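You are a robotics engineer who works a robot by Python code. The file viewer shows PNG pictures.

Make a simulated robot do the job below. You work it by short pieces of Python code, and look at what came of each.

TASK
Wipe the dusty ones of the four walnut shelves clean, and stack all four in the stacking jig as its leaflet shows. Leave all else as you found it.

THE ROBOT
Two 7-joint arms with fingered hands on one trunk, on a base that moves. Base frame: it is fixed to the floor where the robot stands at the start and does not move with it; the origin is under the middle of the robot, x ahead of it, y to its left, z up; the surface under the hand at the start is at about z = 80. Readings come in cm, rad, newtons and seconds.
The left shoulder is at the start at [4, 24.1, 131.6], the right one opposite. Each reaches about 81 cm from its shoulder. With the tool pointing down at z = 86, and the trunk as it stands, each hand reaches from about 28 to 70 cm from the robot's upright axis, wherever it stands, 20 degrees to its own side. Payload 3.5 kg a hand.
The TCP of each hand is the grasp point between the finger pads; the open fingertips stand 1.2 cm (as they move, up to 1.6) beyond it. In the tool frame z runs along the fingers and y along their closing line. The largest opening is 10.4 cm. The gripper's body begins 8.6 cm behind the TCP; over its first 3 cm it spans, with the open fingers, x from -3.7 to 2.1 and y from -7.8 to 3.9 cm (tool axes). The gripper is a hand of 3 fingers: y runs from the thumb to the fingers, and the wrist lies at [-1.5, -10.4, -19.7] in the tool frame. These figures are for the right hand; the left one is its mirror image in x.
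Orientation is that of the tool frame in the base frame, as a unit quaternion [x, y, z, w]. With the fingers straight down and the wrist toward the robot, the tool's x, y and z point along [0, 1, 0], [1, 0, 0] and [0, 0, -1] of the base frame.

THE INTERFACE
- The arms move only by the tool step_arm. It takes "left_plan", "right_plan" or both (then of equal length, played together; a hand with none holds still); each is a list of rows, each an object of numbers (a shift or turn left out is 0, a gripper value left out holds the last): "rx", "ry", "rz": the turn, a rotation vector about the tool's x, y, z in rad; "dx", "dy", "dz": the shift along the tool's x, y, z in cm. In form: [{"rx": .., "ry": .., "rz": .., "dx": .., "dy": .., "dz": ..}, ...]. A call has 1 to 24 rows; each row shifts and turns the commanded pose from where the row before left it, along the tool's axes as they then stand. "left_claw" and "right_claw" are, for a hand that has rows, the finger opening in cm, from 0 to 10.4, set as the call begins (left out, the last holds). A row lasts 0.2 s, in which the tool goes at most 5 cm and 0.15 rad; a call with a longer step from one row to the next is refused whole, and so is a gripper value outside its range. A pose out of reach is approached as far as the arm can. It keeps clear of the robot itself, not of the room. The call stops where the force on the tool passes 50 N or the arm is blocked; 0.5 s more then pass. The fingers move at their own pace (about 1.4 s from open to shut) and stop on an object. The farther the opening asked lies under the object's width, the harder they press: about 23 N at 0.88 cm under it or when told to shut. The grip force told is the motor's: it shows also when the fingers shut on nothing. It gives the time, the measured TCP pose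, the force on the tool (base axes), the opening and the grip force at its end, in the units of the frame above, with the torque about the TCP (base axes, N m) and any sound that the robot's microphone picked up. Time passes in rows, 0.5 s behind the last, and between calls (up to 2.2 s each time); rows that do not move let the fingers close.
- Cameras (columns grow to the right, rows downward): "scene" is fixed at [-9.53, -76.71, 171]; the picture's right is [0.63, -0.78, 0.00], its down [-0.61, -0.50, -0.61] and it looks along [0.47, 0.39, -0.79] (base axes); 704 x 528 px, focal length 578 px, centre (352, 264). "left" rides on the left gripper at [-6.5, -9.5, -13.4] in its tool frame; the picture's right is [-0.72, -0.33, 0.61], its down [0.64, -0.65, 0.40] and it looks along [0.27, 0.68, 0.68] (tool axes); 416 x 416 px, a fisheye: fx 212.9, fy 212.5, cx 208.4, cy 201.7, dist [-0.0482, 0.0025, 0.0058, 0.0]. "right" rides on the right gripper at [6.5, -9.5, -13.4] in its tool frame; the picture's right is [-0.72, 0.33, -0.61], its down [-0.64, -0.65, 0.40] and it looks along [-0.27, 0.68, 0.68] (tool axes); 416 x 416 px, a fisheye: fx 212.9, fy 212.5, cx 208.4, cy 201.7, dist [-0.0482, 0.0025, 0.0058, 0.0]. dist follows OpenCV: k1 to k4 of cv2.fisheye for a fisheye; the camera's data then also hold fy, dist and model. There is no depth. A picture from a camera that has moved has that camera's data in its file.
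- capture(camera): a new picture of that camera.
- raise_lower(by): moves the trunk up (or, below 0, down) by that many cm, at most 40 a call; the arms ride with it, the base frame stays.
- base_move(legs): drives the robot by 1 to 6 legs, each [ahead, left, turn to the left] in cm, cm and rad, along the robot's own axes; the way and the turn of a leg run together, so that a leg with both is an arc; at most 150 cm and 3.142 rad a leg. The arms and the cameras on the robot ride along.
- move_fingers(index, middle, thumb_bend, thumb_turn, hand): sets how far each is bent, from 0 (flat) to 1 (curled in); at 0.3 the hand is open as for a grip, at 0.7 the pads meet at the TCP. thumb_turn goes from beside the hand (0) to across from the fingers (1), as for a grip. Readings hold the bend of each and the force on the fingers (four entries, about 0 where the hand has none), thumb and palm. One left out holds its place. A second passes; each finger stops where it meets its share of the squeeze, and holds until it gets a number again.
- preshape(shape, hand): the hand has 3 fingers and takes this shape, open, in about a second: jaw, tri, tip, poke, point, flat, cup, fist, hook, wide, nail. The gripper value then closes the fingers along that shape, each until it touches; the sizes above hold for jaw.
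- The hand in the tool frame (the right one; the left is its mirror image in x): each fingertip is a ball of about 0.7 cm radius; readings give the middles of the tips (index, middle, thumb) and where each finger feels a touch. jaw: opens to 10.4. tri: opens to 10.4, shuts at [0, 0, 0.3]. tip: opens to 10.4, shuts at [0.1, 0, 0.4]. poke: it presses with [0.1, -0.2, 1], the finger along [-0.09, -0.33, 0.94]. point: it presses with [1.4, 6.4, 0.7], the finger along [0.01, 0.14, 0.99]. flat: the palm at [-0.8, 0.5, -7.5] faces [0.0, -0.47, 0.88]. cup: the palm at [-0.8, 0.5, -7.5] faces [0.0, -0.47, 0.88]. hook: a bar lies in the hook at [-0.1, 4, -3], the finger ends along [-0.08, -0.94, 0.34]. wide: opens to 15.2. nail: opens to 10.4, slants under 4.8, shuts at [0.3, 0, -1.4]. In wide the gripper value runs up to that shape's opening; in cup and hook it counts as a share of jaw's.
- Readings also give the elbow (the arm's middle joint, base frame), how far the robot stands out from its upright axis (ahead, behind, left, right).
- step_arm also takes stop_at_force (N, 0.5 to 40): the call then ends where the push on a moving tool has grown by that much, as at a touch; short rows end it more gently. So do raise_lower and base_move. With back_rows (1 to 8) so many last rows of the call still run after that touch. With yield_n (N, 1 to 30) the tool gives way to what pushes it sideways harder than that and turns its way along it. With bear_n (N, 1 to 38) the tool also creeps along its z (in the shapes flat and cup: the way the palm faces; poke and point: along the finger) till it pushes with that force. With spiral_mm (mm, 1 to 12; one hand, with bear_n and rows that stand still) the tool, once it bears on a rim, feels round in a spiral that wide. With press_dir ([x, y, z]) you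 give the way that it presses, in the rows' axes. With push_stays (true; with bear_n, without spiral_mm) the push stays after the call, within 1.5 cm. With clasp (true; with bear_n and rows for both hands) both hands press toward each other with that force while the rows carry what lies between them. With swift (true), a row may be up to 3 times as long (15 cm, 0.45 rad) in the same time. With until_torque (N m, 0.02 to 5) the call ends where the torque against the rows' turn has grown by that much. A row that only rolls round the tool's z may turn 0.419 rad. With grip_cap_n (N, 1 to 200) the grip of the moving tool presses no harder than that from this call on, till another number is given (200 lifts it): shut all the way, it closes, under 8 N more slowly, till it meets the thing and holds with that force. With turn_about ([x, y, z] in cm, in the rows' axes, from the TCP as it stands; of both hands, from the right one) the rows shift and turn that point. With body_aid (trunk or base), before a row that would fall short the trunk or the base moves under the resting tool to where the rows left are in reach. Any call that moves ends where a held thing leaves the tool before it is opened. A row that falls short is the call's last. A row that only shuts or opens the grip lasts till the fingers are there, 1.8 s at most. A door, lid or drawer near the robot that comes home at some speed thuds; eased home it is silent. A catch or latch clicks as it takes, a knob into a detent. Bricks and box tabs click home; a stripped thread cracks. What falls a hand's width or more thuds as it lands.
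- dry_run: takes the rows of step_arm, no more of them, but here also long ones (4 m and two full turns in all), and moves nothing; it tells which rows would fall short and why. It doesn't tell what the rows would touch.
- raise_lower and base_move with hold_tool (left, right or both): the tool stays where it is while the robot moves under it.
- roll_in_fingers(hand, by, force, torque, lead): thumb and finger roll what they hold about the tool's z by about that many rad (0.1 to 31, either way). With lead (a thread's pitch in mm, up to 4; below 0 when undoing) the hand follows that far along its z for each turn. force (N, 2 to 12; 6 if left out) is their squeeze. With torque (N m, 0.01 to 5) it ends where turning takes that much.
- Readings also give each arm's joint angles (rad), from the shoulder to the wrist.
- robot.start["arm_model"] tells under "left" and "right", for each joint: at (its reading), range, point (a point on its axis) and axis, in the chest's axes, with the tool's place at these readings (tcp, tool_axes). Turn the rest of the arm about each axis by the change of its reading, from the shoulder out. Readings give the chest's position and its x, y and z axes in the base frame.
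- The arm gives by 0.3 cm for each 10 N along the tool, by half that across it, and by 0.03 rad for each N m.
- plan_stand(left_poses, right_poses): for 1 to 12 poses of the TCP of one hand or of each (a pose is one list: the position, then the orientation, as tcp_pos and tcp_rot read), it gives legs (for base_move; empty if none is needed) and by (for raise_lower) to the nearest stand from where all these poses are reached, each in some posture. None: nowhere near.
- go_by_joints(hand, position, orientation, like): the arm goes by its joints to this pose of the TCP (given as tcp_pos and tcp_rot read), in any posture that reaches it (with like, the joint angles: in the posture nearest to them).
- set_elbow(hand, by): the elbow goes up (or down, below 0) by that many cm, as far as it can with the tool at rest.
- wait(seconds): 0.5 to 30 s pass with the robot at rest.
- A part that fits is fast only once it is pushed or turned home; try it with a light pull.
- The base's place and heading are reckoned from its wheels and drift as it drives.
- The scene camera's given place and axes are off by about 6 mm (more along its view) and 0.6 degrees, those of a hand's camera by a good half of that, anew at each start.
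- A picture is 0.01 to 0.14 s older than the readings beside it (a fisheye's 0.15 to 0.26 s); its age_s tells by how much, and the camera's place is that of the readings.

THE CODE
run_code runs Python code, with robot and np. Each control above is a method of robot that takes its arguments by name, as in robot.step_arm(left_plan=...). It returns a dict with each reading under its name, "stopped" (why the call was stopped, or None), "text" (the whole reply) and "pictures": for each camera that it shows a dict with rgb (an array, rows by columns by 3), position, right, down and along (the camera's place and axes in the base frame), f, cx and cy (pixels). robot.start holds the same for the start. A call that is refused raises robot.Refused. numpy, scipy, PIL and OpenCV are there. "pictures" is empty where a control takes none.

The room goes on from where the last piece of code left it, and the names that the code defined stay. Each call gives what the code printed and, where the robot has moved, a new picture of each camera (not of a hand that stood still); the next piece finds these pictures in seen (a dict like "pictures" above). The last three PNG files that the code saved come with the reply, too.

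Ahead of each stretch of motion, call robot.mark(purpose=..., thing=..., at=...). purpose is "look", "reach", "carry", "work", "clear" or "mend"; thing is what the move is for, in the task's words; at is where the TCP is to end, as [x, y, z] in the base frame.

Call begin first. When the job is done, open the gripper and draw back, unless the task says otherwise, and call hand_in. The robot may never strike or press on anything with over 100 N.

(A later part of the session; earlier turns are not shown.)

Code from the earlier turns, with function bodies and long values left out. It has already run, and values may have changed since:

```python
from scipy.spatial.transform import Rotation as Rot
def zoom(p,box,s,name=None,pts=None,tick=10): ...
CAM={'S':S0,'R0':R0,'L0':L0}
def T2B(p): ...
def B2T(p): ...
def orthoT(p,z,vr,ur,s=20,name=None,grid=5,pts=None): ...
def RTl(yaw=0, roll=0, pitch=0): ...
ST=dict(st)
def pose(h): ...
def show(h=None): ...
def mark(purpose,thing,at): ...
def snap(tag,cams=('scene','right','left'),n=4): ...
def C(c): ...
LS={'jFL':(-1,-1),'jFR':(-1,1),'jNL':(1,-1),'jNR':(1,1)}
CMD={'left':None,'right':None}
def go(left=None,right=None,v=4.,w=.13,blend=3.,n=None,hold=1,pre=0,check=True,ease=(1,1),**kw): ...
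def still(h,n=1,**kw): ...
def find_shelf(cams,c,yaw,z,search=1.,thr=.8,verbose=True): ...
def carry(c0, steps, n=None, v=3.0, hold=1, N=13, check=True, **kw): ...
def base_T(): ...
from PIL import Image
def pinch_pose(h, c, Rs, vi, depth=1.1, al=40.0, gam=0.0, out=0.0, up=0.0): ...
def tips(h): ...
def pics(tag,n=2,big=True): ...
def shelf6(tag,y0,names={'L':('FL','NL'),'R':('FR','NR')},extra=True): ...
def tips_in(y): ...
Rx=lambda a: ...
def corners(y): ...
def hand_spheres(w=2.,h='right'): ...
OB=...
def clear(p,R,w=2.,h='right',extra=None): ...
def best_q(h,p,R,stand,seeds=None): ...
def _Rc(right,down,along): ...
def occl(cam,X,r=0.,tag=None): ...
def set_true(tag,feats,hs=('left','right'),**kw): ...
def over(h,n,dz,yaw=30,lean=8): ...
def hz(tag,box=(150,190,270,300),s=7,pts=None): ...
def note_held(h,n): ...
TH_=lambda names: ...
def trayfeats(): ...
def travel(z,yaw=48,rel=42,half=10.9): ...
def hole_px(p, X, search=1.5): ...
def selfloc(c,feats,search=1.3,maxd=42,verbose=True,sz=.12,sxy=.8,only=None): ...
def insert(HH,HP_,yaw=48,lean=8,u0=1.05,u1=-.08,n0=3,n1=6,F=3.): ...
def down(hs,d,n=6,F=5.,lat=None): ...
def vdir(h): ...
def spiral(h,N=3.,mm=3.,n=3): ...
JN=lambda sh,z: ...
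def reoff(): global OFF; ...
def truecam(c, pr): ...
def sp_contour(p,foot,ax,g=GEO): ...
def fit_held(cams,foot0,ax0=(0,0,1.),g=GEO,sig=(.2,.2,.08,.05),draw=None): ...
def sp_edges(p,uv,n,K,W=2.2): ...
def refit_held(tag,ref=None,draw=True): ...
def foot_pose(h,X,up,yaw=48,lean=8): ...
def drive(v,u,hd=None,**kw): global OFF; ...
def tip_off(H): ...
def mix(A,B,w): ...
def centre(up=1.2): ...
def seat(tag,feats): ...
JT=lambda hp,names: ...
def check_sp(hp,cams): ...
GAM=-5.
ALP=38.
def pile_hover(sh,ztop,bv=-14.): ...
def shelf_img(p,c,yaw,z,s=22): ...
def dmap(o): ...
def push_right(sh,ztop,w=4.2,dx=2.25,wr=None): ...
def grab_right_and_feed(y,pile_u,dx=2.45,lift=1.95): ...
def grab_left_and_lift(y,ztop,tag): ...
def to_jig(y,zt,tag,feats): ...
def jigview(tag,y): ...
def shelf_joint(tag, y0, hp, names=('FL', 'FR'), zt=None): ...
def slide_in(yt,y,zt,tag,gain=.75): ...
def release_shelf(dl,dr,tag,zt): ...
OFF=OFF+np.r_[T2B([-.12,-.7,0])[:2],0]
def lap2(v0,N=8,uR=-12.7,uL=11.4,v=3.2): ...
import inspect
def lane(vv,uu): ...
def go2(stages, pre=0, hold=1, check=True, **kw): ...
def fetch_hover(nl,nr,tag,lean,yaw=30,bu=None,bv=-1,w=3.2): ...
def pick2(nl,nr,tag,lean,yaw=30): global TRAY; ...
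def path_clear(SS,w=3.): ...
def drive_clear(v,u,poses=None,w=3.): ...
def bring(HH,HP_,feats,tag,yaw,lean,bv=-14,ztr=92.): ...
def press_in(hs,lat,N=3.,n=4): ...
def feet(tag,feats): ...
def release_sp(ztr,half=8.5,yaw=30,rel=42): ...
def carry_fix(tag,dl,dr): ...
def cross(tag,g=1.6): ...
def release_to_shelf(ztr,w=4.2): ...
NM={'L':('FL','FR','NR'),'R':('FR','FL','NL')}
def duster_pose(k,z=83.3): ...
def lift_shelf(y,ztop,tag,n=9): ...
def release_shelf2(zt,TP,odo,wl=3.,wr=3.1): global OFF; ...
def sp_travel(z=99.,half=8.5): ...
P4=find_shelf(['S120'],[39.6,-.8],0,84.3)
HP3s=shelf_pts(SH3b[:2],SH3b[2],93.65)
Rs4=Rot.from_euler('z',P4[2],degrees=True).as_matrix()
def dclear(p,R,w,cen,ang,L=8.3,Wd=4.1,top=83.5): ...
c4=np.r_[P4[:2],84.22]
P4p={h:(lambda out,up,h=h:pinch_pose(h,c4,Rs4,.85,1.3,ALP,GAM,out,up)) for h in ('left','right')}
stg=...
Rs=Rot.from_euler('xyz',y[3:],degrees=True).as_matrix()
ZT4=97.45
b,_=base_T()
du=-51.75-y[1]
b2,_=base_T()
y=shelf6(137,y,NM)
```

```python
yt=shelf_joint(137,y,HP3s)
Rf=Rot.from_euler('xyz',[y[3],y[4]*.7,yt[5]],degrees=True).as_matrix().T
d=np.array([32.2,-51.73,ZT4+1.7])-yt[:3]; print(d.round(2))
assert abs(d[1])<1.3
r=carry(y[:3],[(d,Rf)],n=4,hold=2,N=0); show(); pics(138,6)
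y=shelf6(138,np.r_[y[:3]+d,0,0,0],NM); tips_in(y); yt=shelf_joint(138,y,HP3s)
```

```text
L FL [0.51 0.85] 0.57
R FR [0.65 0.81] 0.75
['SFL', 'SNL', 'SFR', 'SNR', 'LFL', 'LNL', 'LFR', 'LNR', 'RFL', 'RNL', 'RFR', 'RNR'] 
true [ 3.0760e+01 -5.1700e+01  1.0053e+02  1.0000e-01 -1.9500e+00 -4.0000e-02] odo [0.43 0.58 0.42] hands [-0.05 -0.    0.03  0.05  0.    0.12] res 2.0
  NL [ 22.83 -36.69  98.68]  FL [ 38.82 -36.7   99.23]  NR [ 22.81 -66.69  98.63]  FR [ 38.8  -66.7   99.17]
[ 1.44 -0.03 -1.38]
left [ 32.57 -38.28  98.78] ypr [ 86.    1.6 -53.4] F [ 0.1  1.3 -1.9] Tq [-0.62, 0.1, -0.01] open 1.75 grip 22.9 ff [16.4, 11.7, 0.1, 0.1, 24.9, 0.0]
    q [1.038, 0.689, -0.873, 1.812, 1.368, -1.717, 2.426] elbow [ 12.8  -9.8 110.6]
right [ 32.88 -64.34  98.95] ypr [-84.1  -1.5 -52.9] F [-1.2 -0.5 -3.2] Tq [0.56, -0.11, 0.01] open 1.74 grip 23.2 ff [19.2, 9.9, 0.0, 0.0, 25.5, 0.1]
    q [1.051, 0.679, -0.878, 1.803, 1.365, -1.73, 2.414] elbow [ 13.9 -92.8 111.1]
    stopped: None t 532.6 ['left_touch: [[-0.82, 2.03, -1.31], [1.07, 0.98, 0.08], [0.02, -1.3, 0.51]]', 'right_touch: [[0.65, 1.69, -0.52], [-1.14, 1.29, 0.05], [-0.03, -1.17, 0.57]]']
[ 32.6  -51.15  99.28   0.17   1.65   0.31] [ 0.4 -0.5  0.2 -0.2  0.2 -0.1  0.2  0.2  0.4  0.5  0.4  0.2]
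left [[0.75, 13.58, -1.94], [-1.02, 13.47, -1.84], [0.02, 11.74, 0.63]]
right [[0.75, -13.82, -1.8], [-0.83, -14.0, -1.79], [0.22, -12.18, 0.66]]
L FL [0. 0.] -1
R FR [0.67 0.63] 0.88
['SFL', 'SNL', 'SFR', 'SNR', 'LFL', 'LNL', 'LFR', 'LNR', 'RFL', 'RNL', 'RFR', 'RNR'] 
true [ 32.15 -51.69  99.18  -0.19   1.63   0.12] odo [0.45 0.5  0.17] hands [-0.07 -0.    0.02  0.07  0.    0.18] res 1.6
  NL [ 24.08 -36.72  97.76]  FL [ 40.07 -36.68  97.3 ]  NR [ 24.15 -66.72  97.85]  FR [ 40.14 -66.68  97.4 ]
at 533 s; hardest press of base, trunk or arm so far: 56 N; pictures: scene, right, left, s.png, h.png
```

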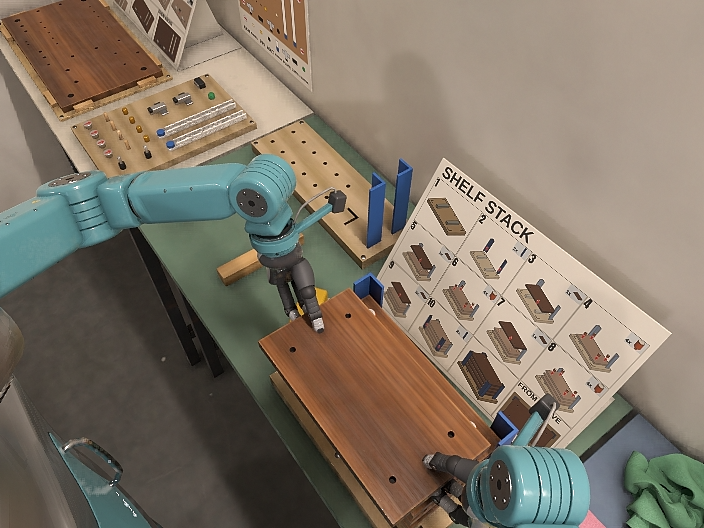

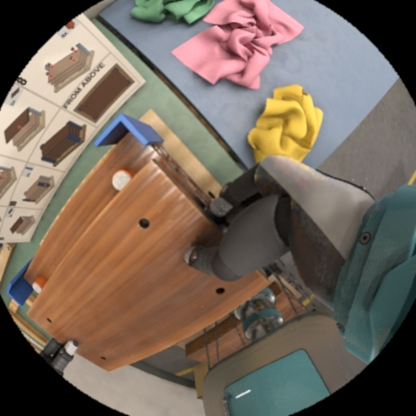

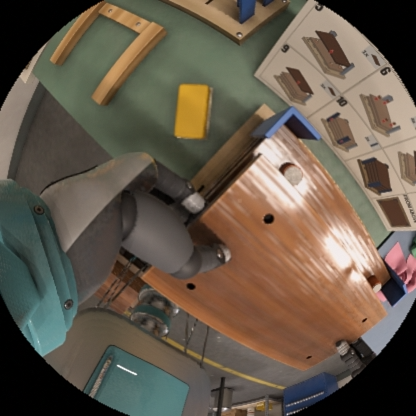

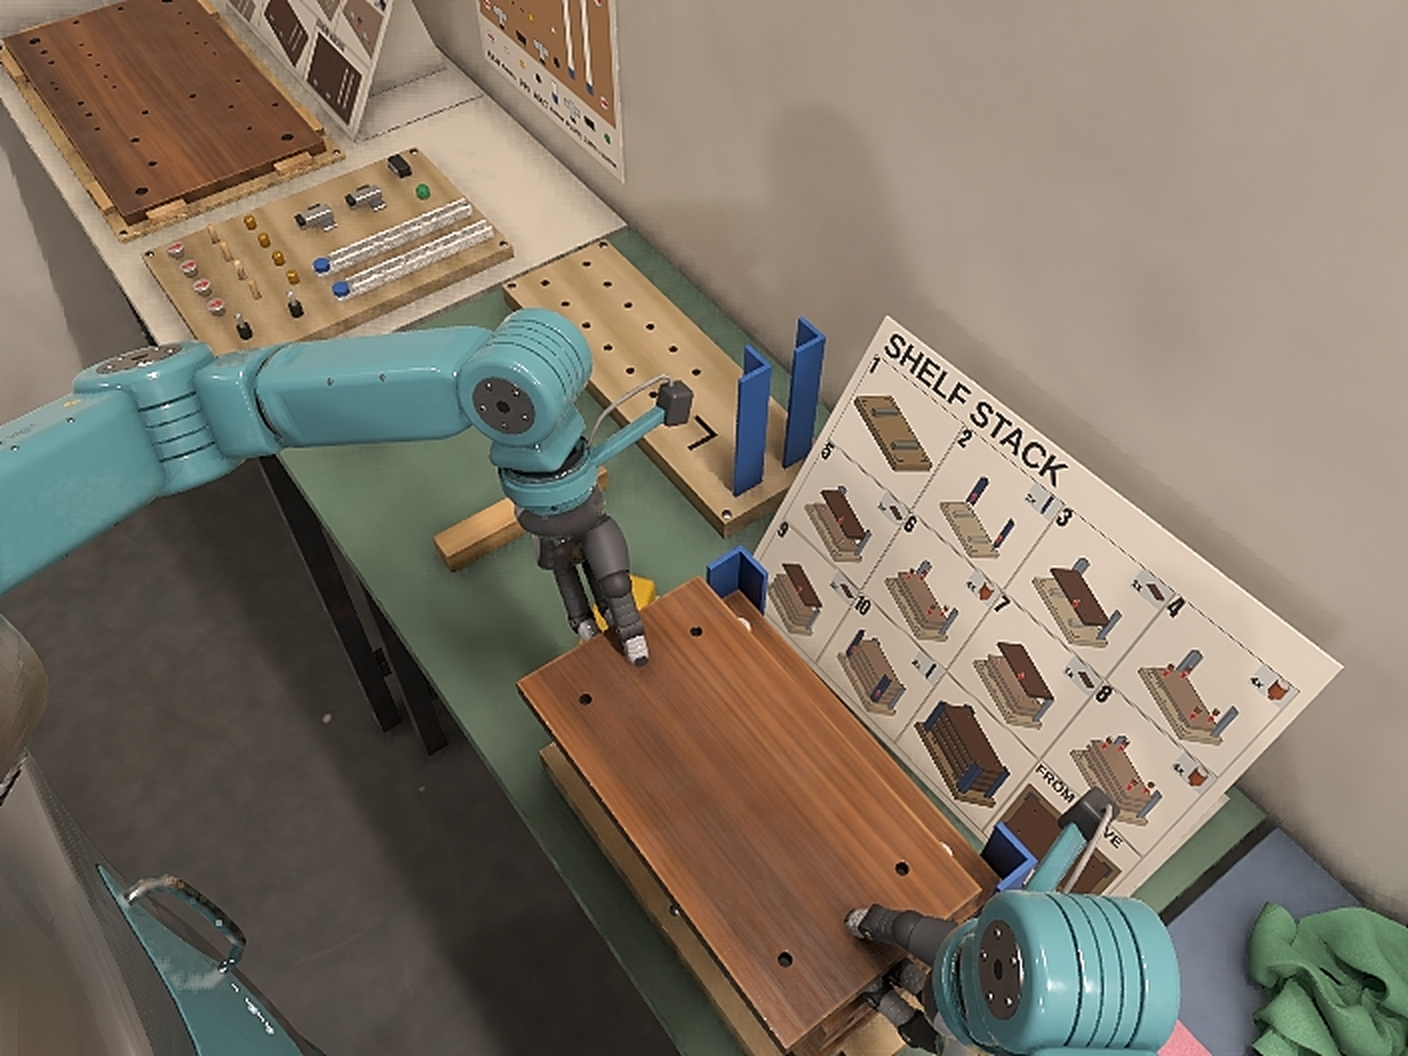

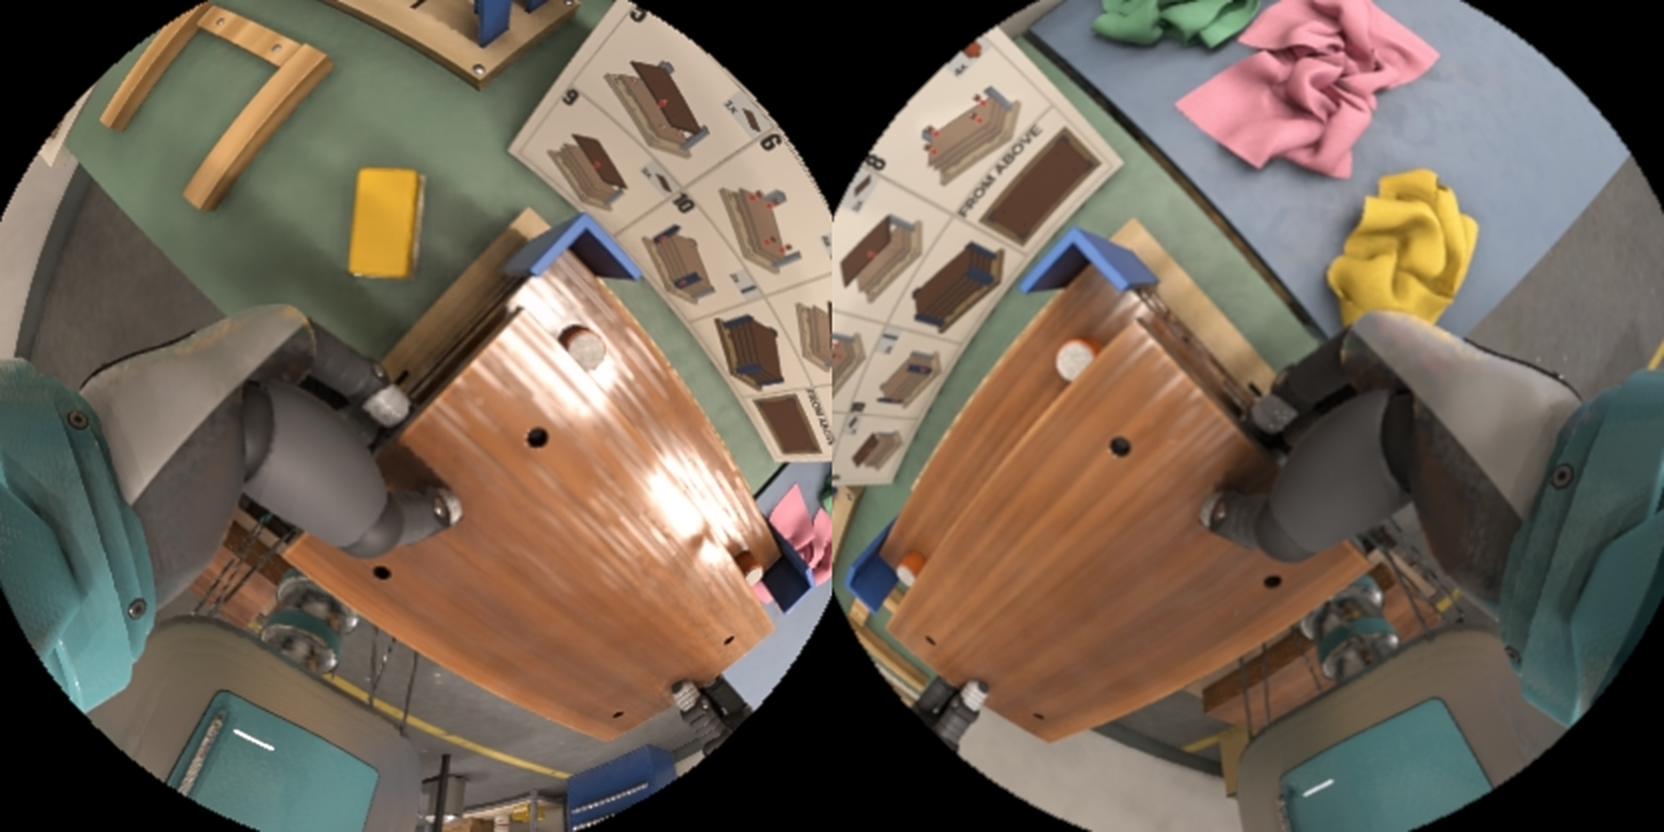

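```python
SH4=slide_in(yt,y,97.4,139)
y2=shelf6(139,np.r_[36.4,-51.2,97.5,0,0,0],NM); tips_in(y2); corners(y2)
for z_ in (97.3,97.4,97.5): find_shelf(['S139'],[35.98,-51.73],0,z_,verbose=False)
for f in ['fit_post','look_post','foot_fit','incam','fromcam','retarget','arc_about','slot_edges','post_world','post_outline','slot_poly','post_state','downdir','look_foot','post_faces']:
    globals()['src_'+f]=inspect.getsource(globals()[f])
```

```text
left [ 36.49 -38.35  96.91] ypr [ 85.7   0.4 -53.1] F [0.  1.1 1.3] Tq [-0.65, 0.16, -0.02] open 1.75 grip 23.0 ff [15.6, 11.2, 0.0, 0.1, 27.6, 0.1]
    q [1.068, 0.616, -0.899, 1.625, 1.307, -1.676, 2.302] elbow [ 14.5 -11.9 110.4]
right [ 36.78 -64.42  97.13] ypr [-84.3  -0.2 -52.6] F [ 0.5 -0.9  1.4] Tq [0.6, -0.11, -0.04] open 1.79 grip 22.7 ff [17.7, 9.8, 0.0, 0.1, 28.3, 0.0]
    q [1.075, 0.614, -0.901, 1.625, 1.304, -1.682, 2.299] elbow [ 15.1 -91.1 111. ]
    stopped: None t 535.4 ['left_touch: [[-0.69, 1.99, -1.33], [1.16, 0.94, 0.13], [0.02, -1.26, 0.42]]', 'right_touch: [[0.63, 1.59, -0.51], [-1.08, 1.12, -0.01], [0.07, -1.02, 0.5]]']
   S139 FL [ 40.82 -40.74] 0.97
   S139 NL [ 31.22 -40.75] 0.96
   S139 FR [ 40.8  -62.75] 0.97
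   S139 NR [ 31.2  -62.75] 0.93
shelf [ 3.601e+01 -5.175e+01 -3.000e-02] res 0.01
[ 36.5  -51.12  97.59   0.44  -0.42   0.1 ] [-0.3  0.1  0.1  0.3 -0.5  0.2 -0.1 -0.5 -0.2  0.1 -0.2 -0.2]
left [[0.64, 13.33, -2.09], [-1.09, 13.37, -2.07], [-0.09, 11.56, 0.49]]
right [[0.82, -13.84, -1.84], [-0.82, -14.12, -1.85], [0.14, -12.27, 0.76]]
  NL [ 28.49 -36.12  96.04]  FL [ 44.49 -36.1   96.16]  NR [ 28.54 -66.12  95.81]  FR [ 44.54 -66.09  95.93]
shelf [ 3.605e+01 -5.171e+01 -3.000e-02] res 0.02
shelf [ 3.601e+01 -5.175e+01 -3.000e-02] res 0.01
shelf [ 3.598e+01 -5.178e+01 -3.000e-02] res 0.02
at 535 s; hardest press of base, trunk or arm so far: 56 N; pictures: scene, right, left, s.png, h.png
```

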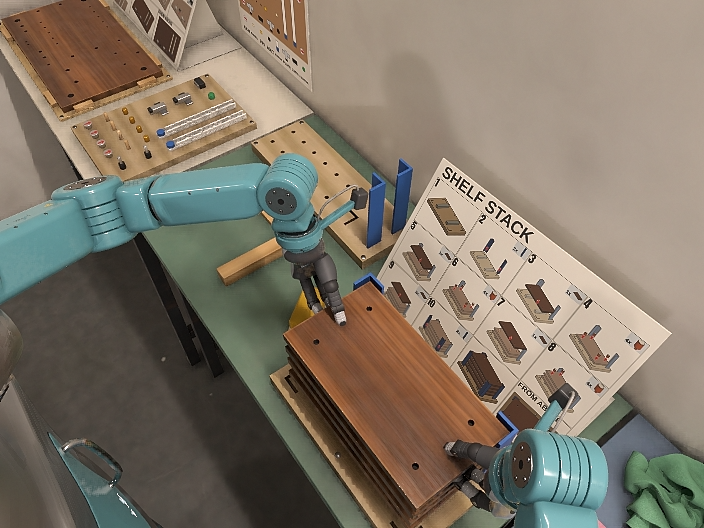

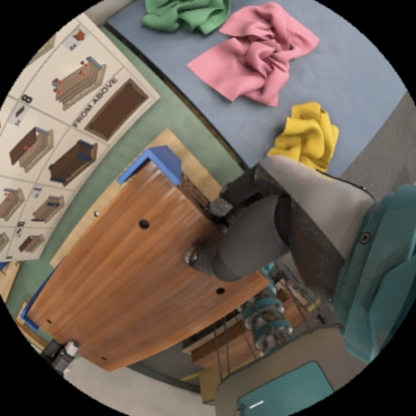

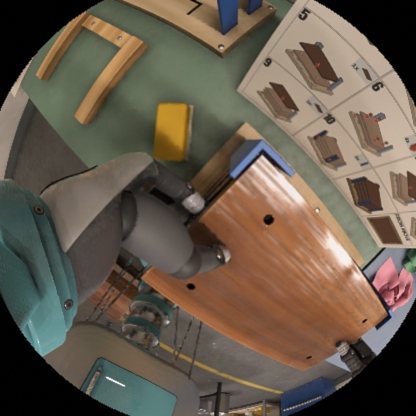

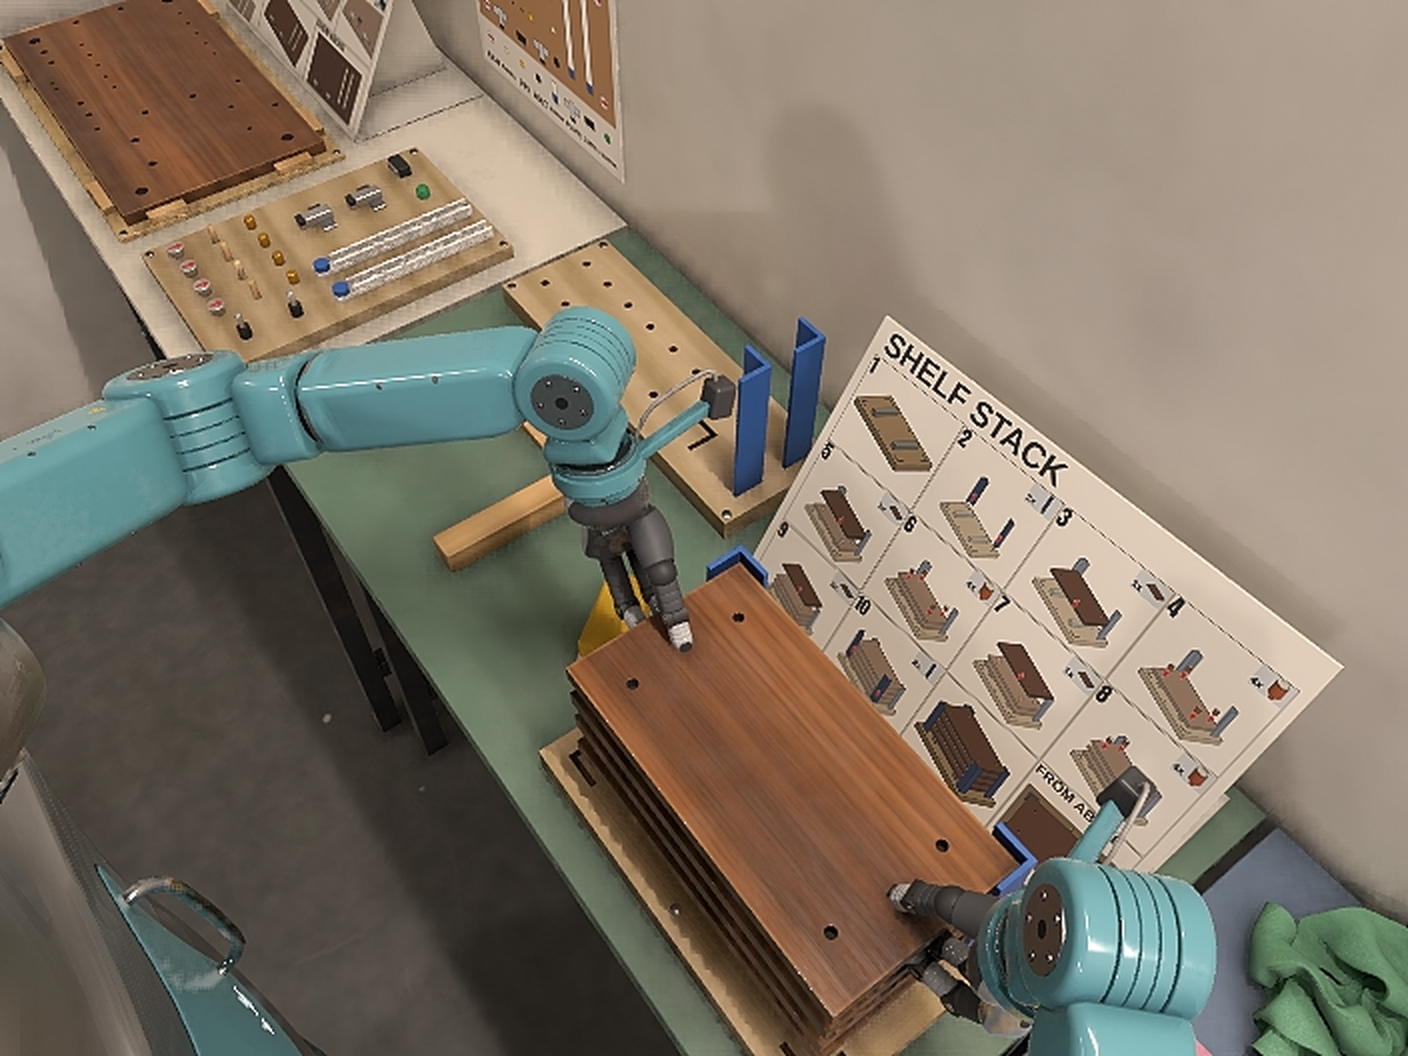

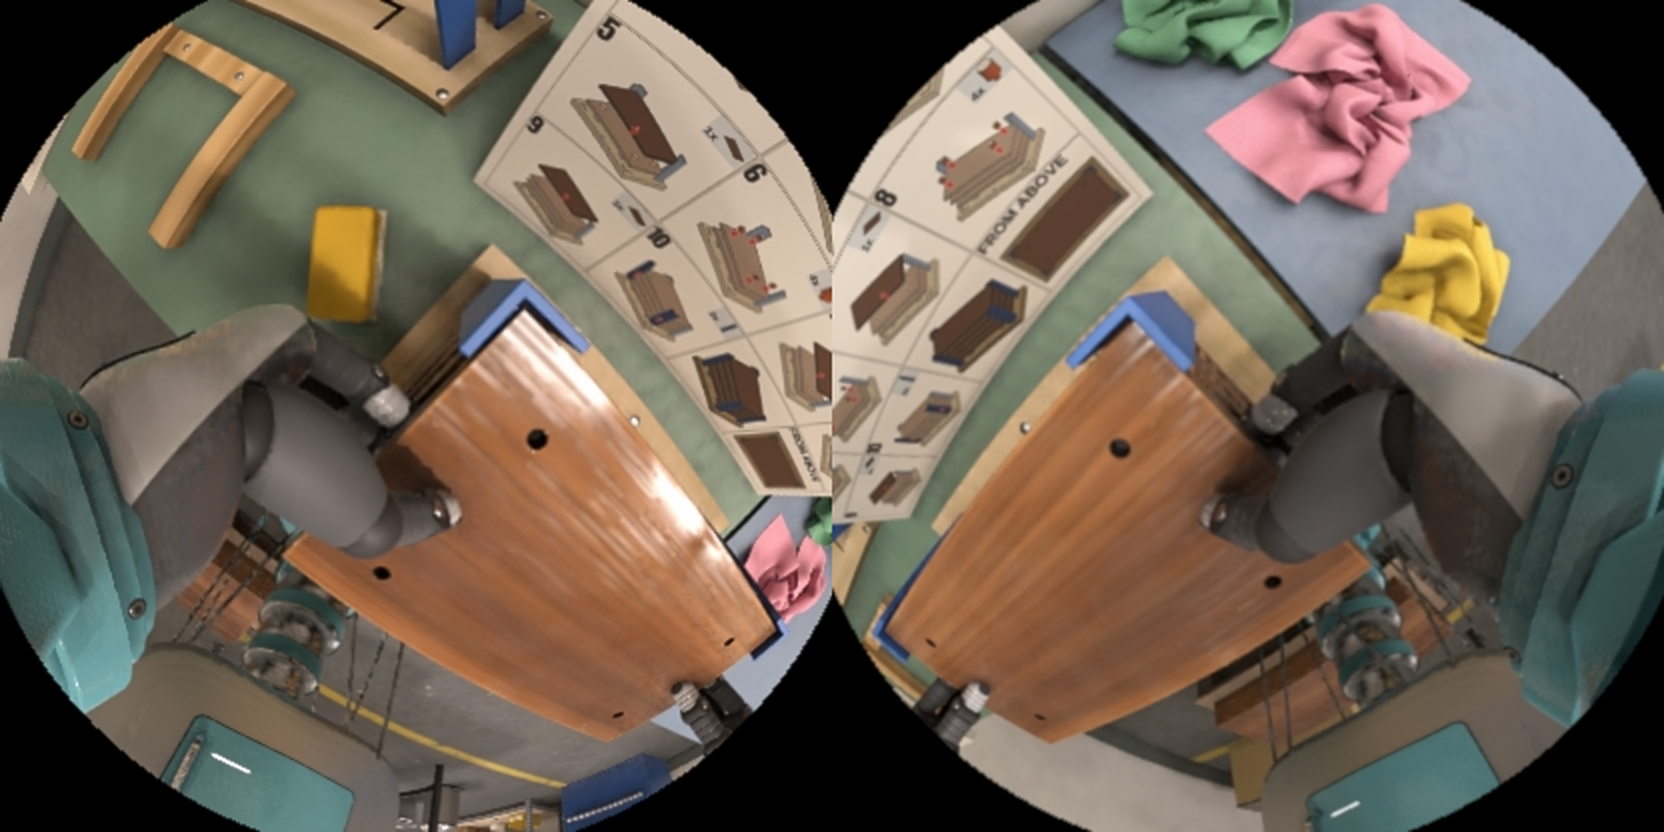

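```python
a=zoom(C('L139'),(290,100,400,215),7,tick=0); b=zoom(C('R139'),(40,65,155,180),7,tick=0); Image.fromarray(np.hstack([a,b])).save('a.png')
```

```text
at 535 s; hardest press of base, trunk or arm so far: 56 N; pictures: a.png
```

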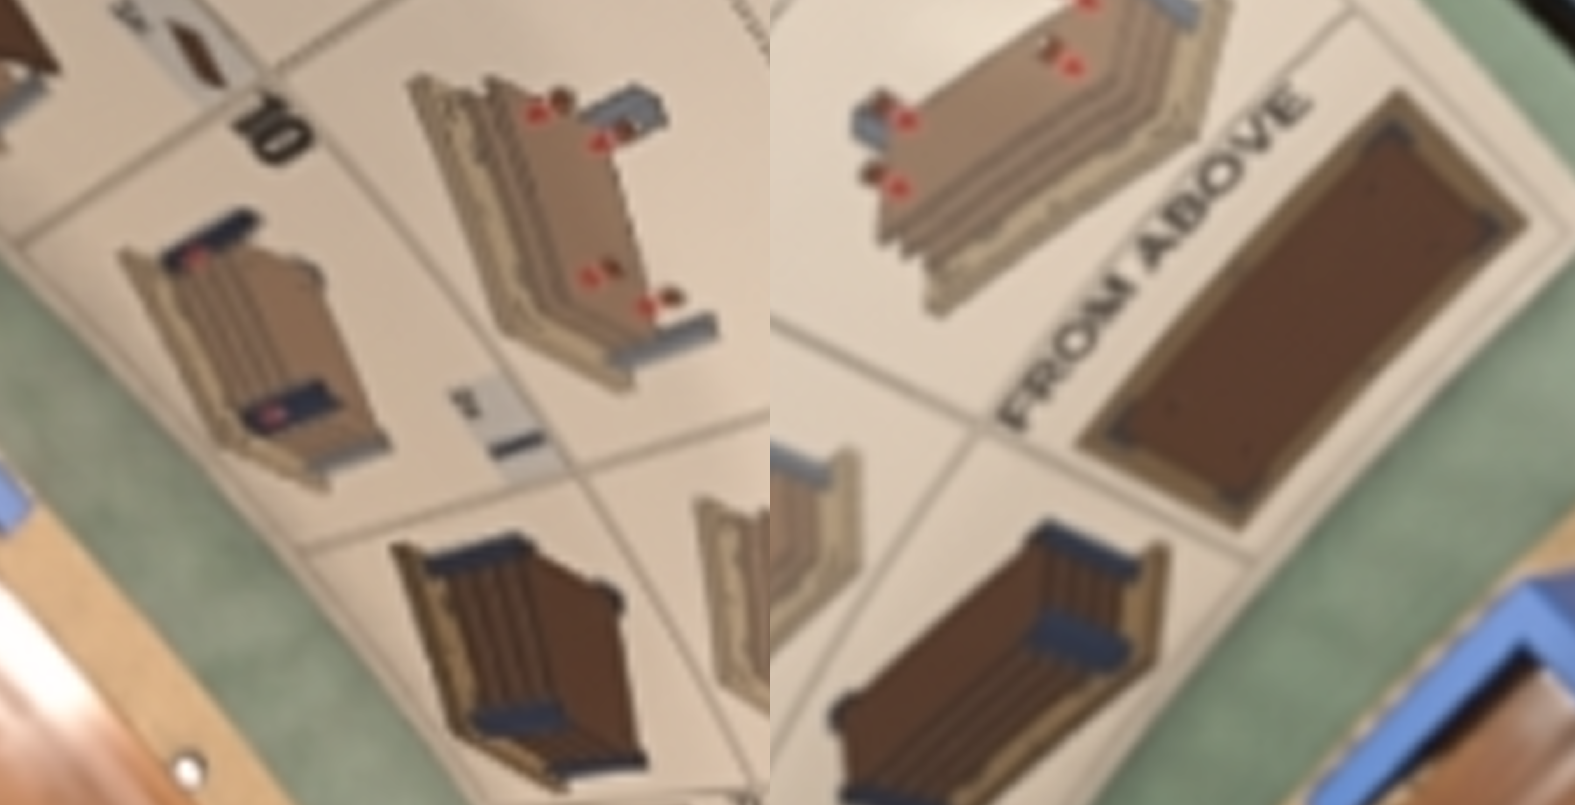

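```python
print(LS)
for k in ('R9','R10','R11','R12','R13','R14','R17','R20','R22','R25'):
    if k in CAM and 'state' in CAM[k]: s=CAM[k]['state']; print(k,B2T(np.r_[s['robot x, y, heading'][:2],0])[:2].round(1),s['trunk travel left (down, up)'],s['right_joint angles'],B2T(s['right_tcp_pos']).round(1),s['right_opening'],s.get('right_touch'))
SD=[[0.6,.6,-.7,1.7,.2,-1.7,1.9],[.9,.8,-1.,1.7,1.6,-1.2,-1.],[1.1,.4,-1.1,1.3,.8,-1.,.5]]
for dz in (-8,-2,4):
    print('trunk',dz)
    for nm,h,p,R,st in (('C pick','right',[56.9,-22.4,97.9],RTl(-90),(0,2,0)),('C lift','right',[56.9,-22.4,102],RTl(-90),(0,2,0)),('C pick b8','right',[56.9,-22.4,102],RTl(-90),(-2,8,0)),('travel','right',[44,-20,102.5],RTl(-90),(0,2,0)),('NL','right',[27.3,-34.5,101.5],RTl(90),(-16,-25,0)),
        ('D pick','left',[64.75,-20.7,97.9],RTl(0),(1,-34,0)),('D lift','left',[64.75,-20.7,102],RTl(0),(1,-34,0)),('NR','left',[27.3,-69,101.5],RTl(-90),(-16,-78,0))):
        b=best_q(h,np.array(p),R,st+(dz,),seeds=SD); print('  ',nm,None if b is None else (round(float(b[1]),2),b[0].round(2),b[2].round(0)))
```

```text
{'jFL': (-1, -1), 'jFR': (-1, 1), 'jNL': (1, -1), 'jNR': (1, 1)}
R9 [0.1 0.3] [-41.1, 34.3] [0.782, 0.496, -0.518, 1.494, 0.356, -1.417, 0.649] [ 64.8 -12.6 100.9] 2.58 [[0.68, 1.83, 0.28], [-1.16, 1.79, 0.27], [0.01, -1.79, 0.2]]
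R10 [0.1 0.3] [-41.1, 34.3] [0.73, 0.487, -0.527, 1.452, 0.316, -1.332, 0.665] [ 64.7 -12.9  97.3] 0.14 [[0.94, -0.07, 0.27], [-1.05, 0.04, 0.37], [0.01, -0.49, 0.22]]
R11 [0.1 0.3] [-41.1, 34.3] [0.794, 0.515, -0.529, 1.52, 0.368, -1.438, 0.667] [ 64.7 -12.9 101.8] 0.0 [[0.83, 0.07, 0.31], [-1.01, 0.04, 0.41], [0.1, -0.47, 0.26]]
R12 [0.1 0.3] [-41.1, 34.3] [-0.517, 1.021, 1.004, 1.197, 1.401, -1.115, -0.628] [ 44.5 -65.4 102.3] 0.0 [[0.7, 0.04, 0.3], [-1.33, -0.1, 0.27], [-0.1, -0.58, 0.18]]
R13 [0.1 0.3] [-41.1, 34.3] [-0.457, 1.038, 1.005, 1.084, 1.513, -1.18, -0.822] [ 44.5 -65.2 102.5] 0.0 [[0.63, 0.09, 0.34], [-1.32, -0.12, 0.33], [-0.07, -0.46, 0.23]]
R14 [0.1 0.3] [-41.1, 34.3] [-0.429, 1.018, 0.965, 1.059, 1.518, -1.159, -0.866] [ 44.2 -65.  100.6] 0.0 [[0.62, 0.12, 0.31], [-1.36, -0.03, 0.34], [-0.14, -0.55, 0.22]]
R17 [0.1 0.3] [-41.2, 34.2] [-0.461, 1.035, 1.002, 1.1, 1.482, -1.178, -0.747] [ 44.4 -65.1 102.3] 0.06 [[0.65, 0.17, 0.41], [-0.97, -0.06, 0.44], [0.0, -0.42, 0.3]]
R20 [-0.1 -7.1] [-41.6, 33.9] [-0.216, 1.007, 0.813, 1.093, 1.374, -1.3, -0.684] [ 46.2 -66.8  99.8] 0.04 [[0.69, 0.09, 0.34], [-0.97, -0.15, 0.4], [0.04, -0.52, 0.37]]
R22 [-0.1 -7.1] [-41.6, 33.9] [-0.192, 1.025, 0.801, 1.031, 1.382, -1.302, -0.724] [ 46.1 -67.6  99.6] 0.0 [[0.78, 0.26, 0.38], [-1.02, -0.34, 0.17], [0.47, -0.4, 0.32]]
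R25 [-0.1 -7.1] [-41.6, 33.9] [-0.194, 1.025, 0.81, 1.014, 1.384, -1.306, -0.745] [ 45.7 -68.1  99.5] 0.0 [[0.56, 0.05, 0.37], [-1.12, -0.1, 0.42], [-0.05, -0.44, 0.28]]
trunk -8
   C pick (0.04, array([ 1.45,  0.32, -1.45,  1.07,  0.9 , -1.97,  2.22]), array([ 33., -31., 119.]))
   C lift (0.08, array([ 1.65,  0.33, -1.67,  1.1 ,  1.15, -1.93,  2.26]), array([ 33., -31., 124.]))
   C pick b8 (0.04, array([ 1.5 ,  0.39, -1.36,  1.  ,  0.81, -1.97,  2.02]), array([ 33., -33., 120.]))
   travel (0.2, array([ 1.98,  0.46, -2.07,  1.8 ,  1.61, -1.8 ,  2.8 ]), array([ 31., -35., 132.]))
   NL (0.73, array([ 1.23,  0.68, -1.11,  1.77,  1.66, -1.28, -0.59]), array([ 28., -41., 115.]))
   D pick (0.72, array([ 1.24,  0.35, -1.09,  1.24,  0.66, -1.28,  0.78]), array([ 31.,  32., 114.]))
   D lift (0.67, array([ 1.34,  0.36, -1.12,  1.26,  0.74, -1.34,  0.79]), array([ 32.,  32., 116.]))
   NR (0.73, array([ 1.24,  0.67, -1.11,  1.77,  1.65, -1.28, -0.58]), array([ 28.,  41., 115.]))
trunk -2
   C pick (0.01, array([ 1.14,  0.21, -0.99,  0.99,  0.35, -1.99,  2.03]), array([ 31., -28., 117.]))
   C lift (0.01, array([ 1.35,  0.3 , -1.32,  1.05,  0.74, -1.99,  2.17]), array([ 33., -30., 122.]))
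   C pick b8 (0.06, array([ 1.26,  0.33, -1.05,  0.95,  0.46, -1.95,  1.93]), array([ 32., -31., 120.]))
   travel (0.16, array([ 1.74,  0.48, -1.96,  1.77,  1.42, -1.84,  2.84]), array([ 32., -36., 132.]))
   NL (0.78, array([ 1.14,  0.68, -1.17,  1.73,  1.6 , -1.18, -0.67]), array([ 27., -41., 119.]))
   D pick (0.73, array([ 1.15,  0.32, -1.11,  1.16,  0.6 , -1.16,  0.79]), array([ 31.,  31., 117.]))
   D lift (0.74, array([ 1.21,  0.34, -1.1 ,  1.22,  0.64, -1.25,  0.79]), array([ 31.,  32., 119.]))
   NR (0.78, array([ 1.14,  0.67, -1.18,  1.73,  1.59, -1.17, -0.66]), array([ 27.,  41., 119.]))
trunk 4
   C pick (0.16, array([ 1.03,  0.12, -0.85,  0.83,  0.14, -1.85,  1.98]), array([ 30., -25., 120.]))
   C lift (0.04, array([ 1.07,  0.16, -0.86,  0.95,  0.18, -1.96,  1.96]), array([ 30., -27., 121.]))
   C pick b8 (0.17, array([ 1.12,  0.23, -0.86,  0.83,  0.21, -1.84,  1.87]), array([ 31., -29., 123.]))
   travel (0.1, array([ 1.46,  0.5 , -1.79,  1.7 ,  1.17, -1.91,  2.81]), array([ 31., -36., 130.]))
   NL (0.86, array([ 1.05,  0.66, -1.22,  1.66,  1.55, -1.08, -0.77]), array([ 26., -40., 122.]))
   D pick (0.68, array([ 1.07,  0.27, -1.13,  1.03,  0.54, -1.02,  0.79]), array([ 30.,  30., 121.]))
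   D lift (0.71, array([ 1.13,  0.31, -1.12,  1.13,  0.58, -1.12,  0.8 ]), array([ 30.,  31., 122.]))
   NR (0.86, array([ 1.05,  0.65, -1.23,  1.65,  1.54, -1.08, -0.75]), array([ 26.,  40., 122.]))
at 535 s; hardest press of base, trunk or arm so far: 56 N; pictures: none, as the robot has not moved
```

```python
print(ST['stands out'])
res=[]
for dz in (-8,0,6):
  for bv,bu,hd in ((0,2,0),(0,10,0),(0,16,0),(0,22,0),(-3,16,0),(0,16,12),(0,16,-12),(0,24,15),(-4,10,0),(-6,5,0),(-6,12,0)):
    o=[]
    for z in (97.9,101.5):
        b=best_q('right',np.array([56.9,-22.4,z]),RTl(-90),(bv,bu,hd,dz),seeds=SD[:1]+[[1.4,.3,-1.4,1.,.9,-1.9,2.2]]); o.append(None if b is None else (round(float(b[1]),2),float(b[0][3].round(2)),float(b[0][5].round(2)),b[2].round(0).tolist()))
    print(dz,(bv,bu,hd),o)
```

```text
[58.6, 24.0, 47.4, 47.4]
-8 (0, 2, 0) [(0.18, 1.07, -1.83, [33.0, -31.0, 122.0]), (0.16, 1.09, -1.84, [33.0, -31.0, 125.0])]
-8 (0, 10, 0) [(0.21, 1.15, -1.8, [32.0, -36.0, 122.0]), (0.19, 1.17, -1.82, [32.0, -36.0, 125.0])]
-8 (0, 16, 0) [(0.25, 1.14, -1.76, [30.0, -39.0, 121.0]), (0.21, 1.16, -1.79, [30.0, -39.0, 124.0])]
-8 (0, 22, 0) [(0.29, 1.08, -1.71, [29.0, -41.0, 120.0]), (0.26, 1.1, -1.75, [29.0, -42.0, 123.0])]
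-8 (-3, 16, 0) [(0.28, 0.88, -1.73, [32.0, -36.0, 120.0]), (0.25, 0.9, -1.76, [32.0, -36.0, 123.0])]
-8 (0, 16, 12) [(0.19, 1.45, -1.82, [22.0, -48.0, 122.0]), (0.14, 1.47, -1.86, [22.0, -48.0, 124.0])]
-8 (0, 16, -12) [(0.34, 0.62, -1.67, [34.0, -26.0, 120.0]), (0.28, 0.66, -1.73, [34.0, -26.0, 122.0])]
-8 (0, 24, 15) [(0.25, 1.42, -1.75, [16.0, -51.0, 121.0]), (0.2, 1.44, -1.81, [16.0, -52.0, 122.0])]
-8 (-4, 10, 0) [(0.25, 0.78, -1.76, [33.0, -31.0, 120.0]), (0.22, 0.81, -1.79, [33.0, -32.0, 123.0])]
-8 (-6, 5, 0) [(0.26, 0.3, -1.67, [34.0, -22.0, 120.0]), (0.25, 0.4, -1.75, [34.0, -23.0, 122.0])]
-8 (-6, 12, 0) [(0.36, 0.46, -1.65, [34.0, -28.0, 120.0]), (0.29, 0.52, -1.72, [34.0, -29.0, 122.0])]
0 (0, 2, 0) [(0.22, 0.94, -1.79, [33.0, -29.0, 124.0]), (0.2, 1.02, -1.81, [33.0, -30.0, 127.0])]
0 (0, 10, 0) [(0.26, 1.03, -1.75, [31.0, -35.0, 123.0]), (0.24, 1.09, -1.76, [32.0, -36.0, 127.0])]
0 (0, 16, 0) [(0.33, 1.02, -1.68, [30.0, -38.0, 124.0]), (0.28, 1.08, -1.73, [30.0, -39.0, 126.0])]
0 (0, 22, 0) [(0.42, 0.95, -1.58, [29.0, -40.0, 124.0]), (0.35, 1.02, -1.66, [29.0, -41.0, 126.0])]
0 (-3, 16, 0) [(0.42, 0.71, -1.58, [32.0, -33.0, 124.0]), (0.34, 0.81, -1.66, [32.0, -35.0, 126.0])]
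0 (0, 16, 12) [(0.27, 1.35, -1.73, [22.0, -47.0, 124.0]), (0.24, 1.41, -1.77, [22.0, -48.0, 127.0])]
0 (0, 16, -12) [(0.16, 0.2, -1.42, [33.0, -20.0, 124.0]), (0.44, 0.5, -1.57, [34.0, -24.0, 126.0])]
0 (0, 24, 15) [(0.42, 1.32, -1.59, [17.0, -51.0, 126.0]), (0.34, 1.37, -1.66, [17.0, -51.0, 127.0])]
0 (-4, 10, 0) [(0.4, 0.58, -1.6, [33.0, -28.0, 124.0]), (0.31, 0.7, -1.69, [33.0, -30.0, 125.0])]
0 (-6, 5, 0) [None, None]
0 (-6, 12, 0) [None, (0.16, 0.2, -1.5, [34.0, -24.0, 126.0])]
6 (0, 2, 0) [(0.34, 0.75, -1.67, [32.0, -27.0, 126.0]), (0.24, 0.88, -1.76, [32.0, -28.0, 128.0])]
6 (0, 10, 0) [(0.39, 0.85, -1.61, [31.0, -32.0, 126.0]), (0.31, 0.97, -1.7, [31.0, -34.0, 128.0])]
6 (0, 16, 0) [(0.47, 0.84, -1.54, [30.0, -35.0, 127.0]), (0.38, 0.96, -1.63, [30.0, -37.0, 128.0])]
6 (0, 22, 0) [(0.56, 0.75, -1.45, [29.0, -37.0, 127.0]), (0.48, 0.88, -1.53, [29.0, -39.0, 129.0])]
6 (-3, 16, 0) [(0.31, 0.34, -1.39, [32.0, -28.0, 127.0]), (0.49, 0.62, -1.52, [32.0, -32.0, 129.0])]
6 (0, 16, 12) [(0.4, 1.22, -1.6, [23.0, -45.0, 128.0]), (0.32, 1.3, -1.68, [23.0, -46.0, 129.0])]
6 (0, 16, -12) [None, None]
6 (0, 24, 15) [(0.54, 1.18, -1.47, [19.0, -49.0, 129.0]), (0.47, 1.27, -1.53, [18.0, -50.0, 131.0])]
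6 (-4, 10, 0) [None, (0.4, 0.44, -1.53, [33.0, -26.0, 129.0])]
6 (-6, 5, 0) [None, None]
6 (-6, 12, 0) [None, None]
at 535 s; hardest press of base, trunk or arm so far: 56 N; pictures: none, as the robot has not moved
```

```python
p=C('S132'); zoom(p,(120,230,260,400),6,'a.png')
a=orthoT(C('S132'),0.,(-30,50),(-25,55),9); b=orthoT(C('S105'),8.,(-30,50),(-25,55),9); Image.fromarray(np.hstack([a,b])).save('d.png')
print(B2T(np.r_[CAM['S105']['state']['robot x, y, heading'][:2],0]),CAM['S105']['off'])
```

```text
[-0.25590773 11.21772309  0.        ] [ 0.50135151 -2.29907533 -0.00498166]
at 535 s; hardest press of base, trunk or arm so far: 56 N; pictures: a.png, d.png
```

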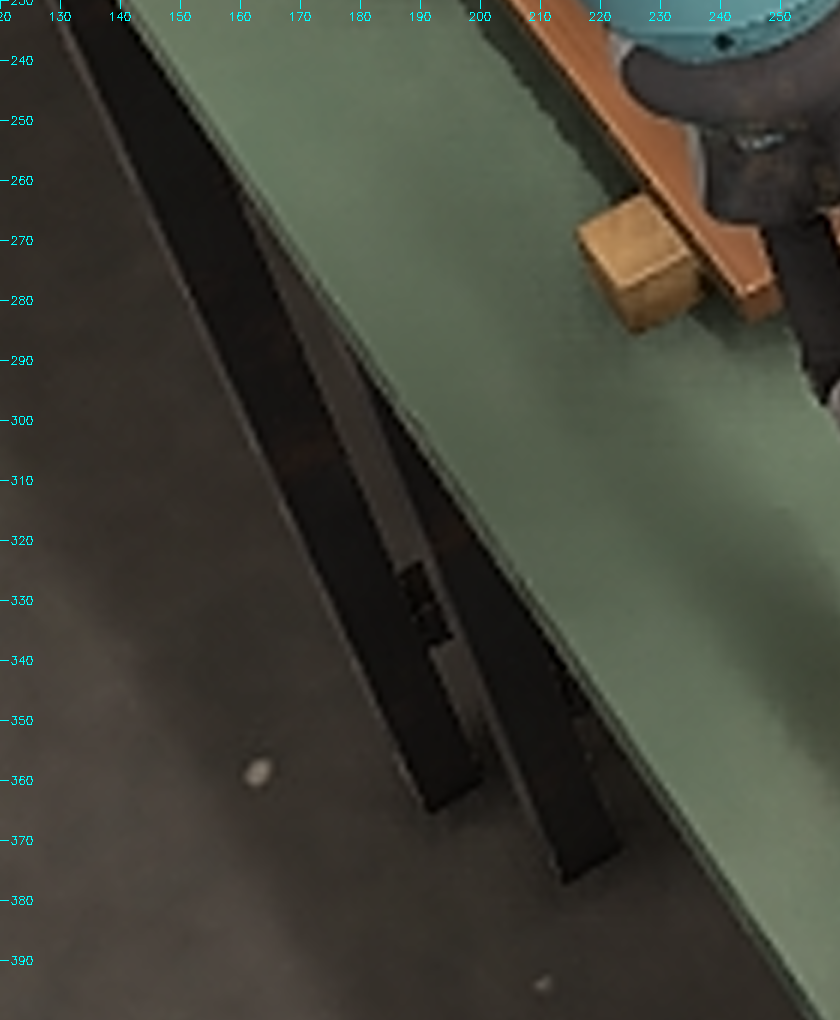

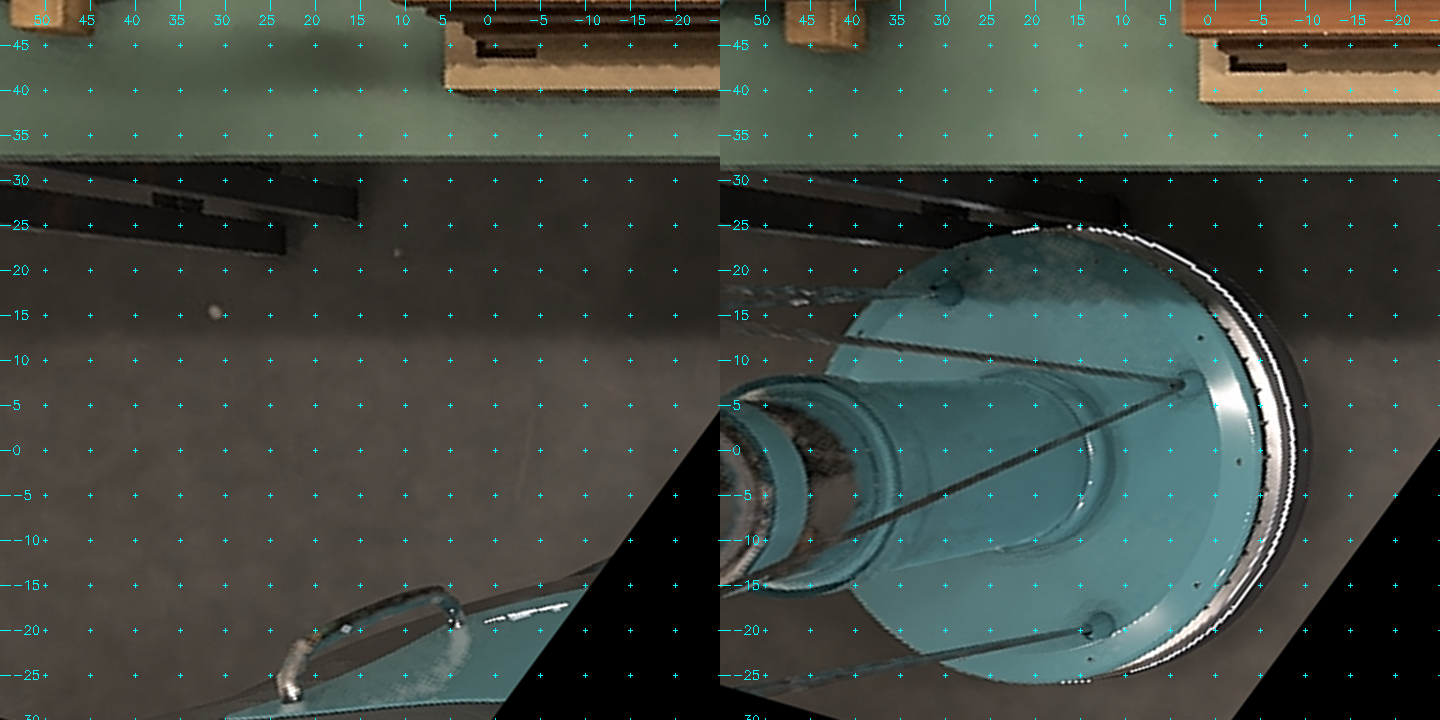

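```python
OFF=OFF+np.r_[T2B([-.48,-.58,0])[:2],0]; CMD['left']=CMD['right']=None
for k in ('lt','du'): pass
OB['stack']=[(np.array([28,-66.75,82.]),np.array([44,-36.72,97.55]))]
S_={'left':1,'right':-1}
mark('clear','shelf',pose('right')[0]+[0,-3.6,6])
go(**{h:[(pose(h)[0]+[0,s*3.6,0],pose(h)[1])] for h,s in S_.items()},n=3,pre=3,hold=0,check=False,left_claw=3.,right_claw=3.); show()
print({h:clear(*pose(h),3.,h) for h in S_})
for h in S_:
    p,R=pose(h); print(h,[clear(p+[0,0,dz],R,3.,h)[0] for dz in (0,1,2,3,4,6)])
snap(140,('scene',),6); SH4=find_shelf(['S140'],[35.98,-51.73],0,97.37)
```

```text
left [ 35.94 -35.34  96.83] ypr [ 85.6   0.6 -53.2] F [-0.5 -0.  -0.1] Tq [0.01, -0.04, 0.03] open 2.86 grip 0.0 ff [0.0, 0.0, 0.1, 0.0, 0.1, 0.0]
    q [1.047, 0.693, -0.866, 1.621, 1.337, -1.676, 2.225] elbow [ 12.8 -10.3 110.9]
right [ 36.23 -68.35  97.06] ypr [-84.4  -0.3 -52.7] F [-0.2 -0.5  0. ] Tq [0.0, -0.02, 0.02] open 3.12 grip 0.0 ff [0.0, 0.1, 0.1, 0.1, 0.1, 0.0]
    q [1.052, 0.691, -0.869, 1.625, 1.333, -1.684, 2.227] elbow [ 13.6 -93.4 111.2]
    stopped: None t 538.8 []
{'left': (0.11, 'stack'), 'right': (0.33, 'stack')}
left [0.11, 1.11, 1.58, 1.6, 1.91, 3.27]
right [0.33, 1.33, 1.8, 1.86, 2.22, 3.59]
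   S140 FL [ 40.83 -40.72] 0.98
   S140 NL [ 31.22 -40.74] 0.96
   S140 FR [ 40.8  -62.75] 0.96
   S140 NR [ 31.2  -62.74] 0.93
shelf [ 3.601e+01 -5.174e+01 -5.000e-02] res 0.02
at 539 s; hardest press of base, trunk or arm so far: 56 N; pictures: scene, right, left
```

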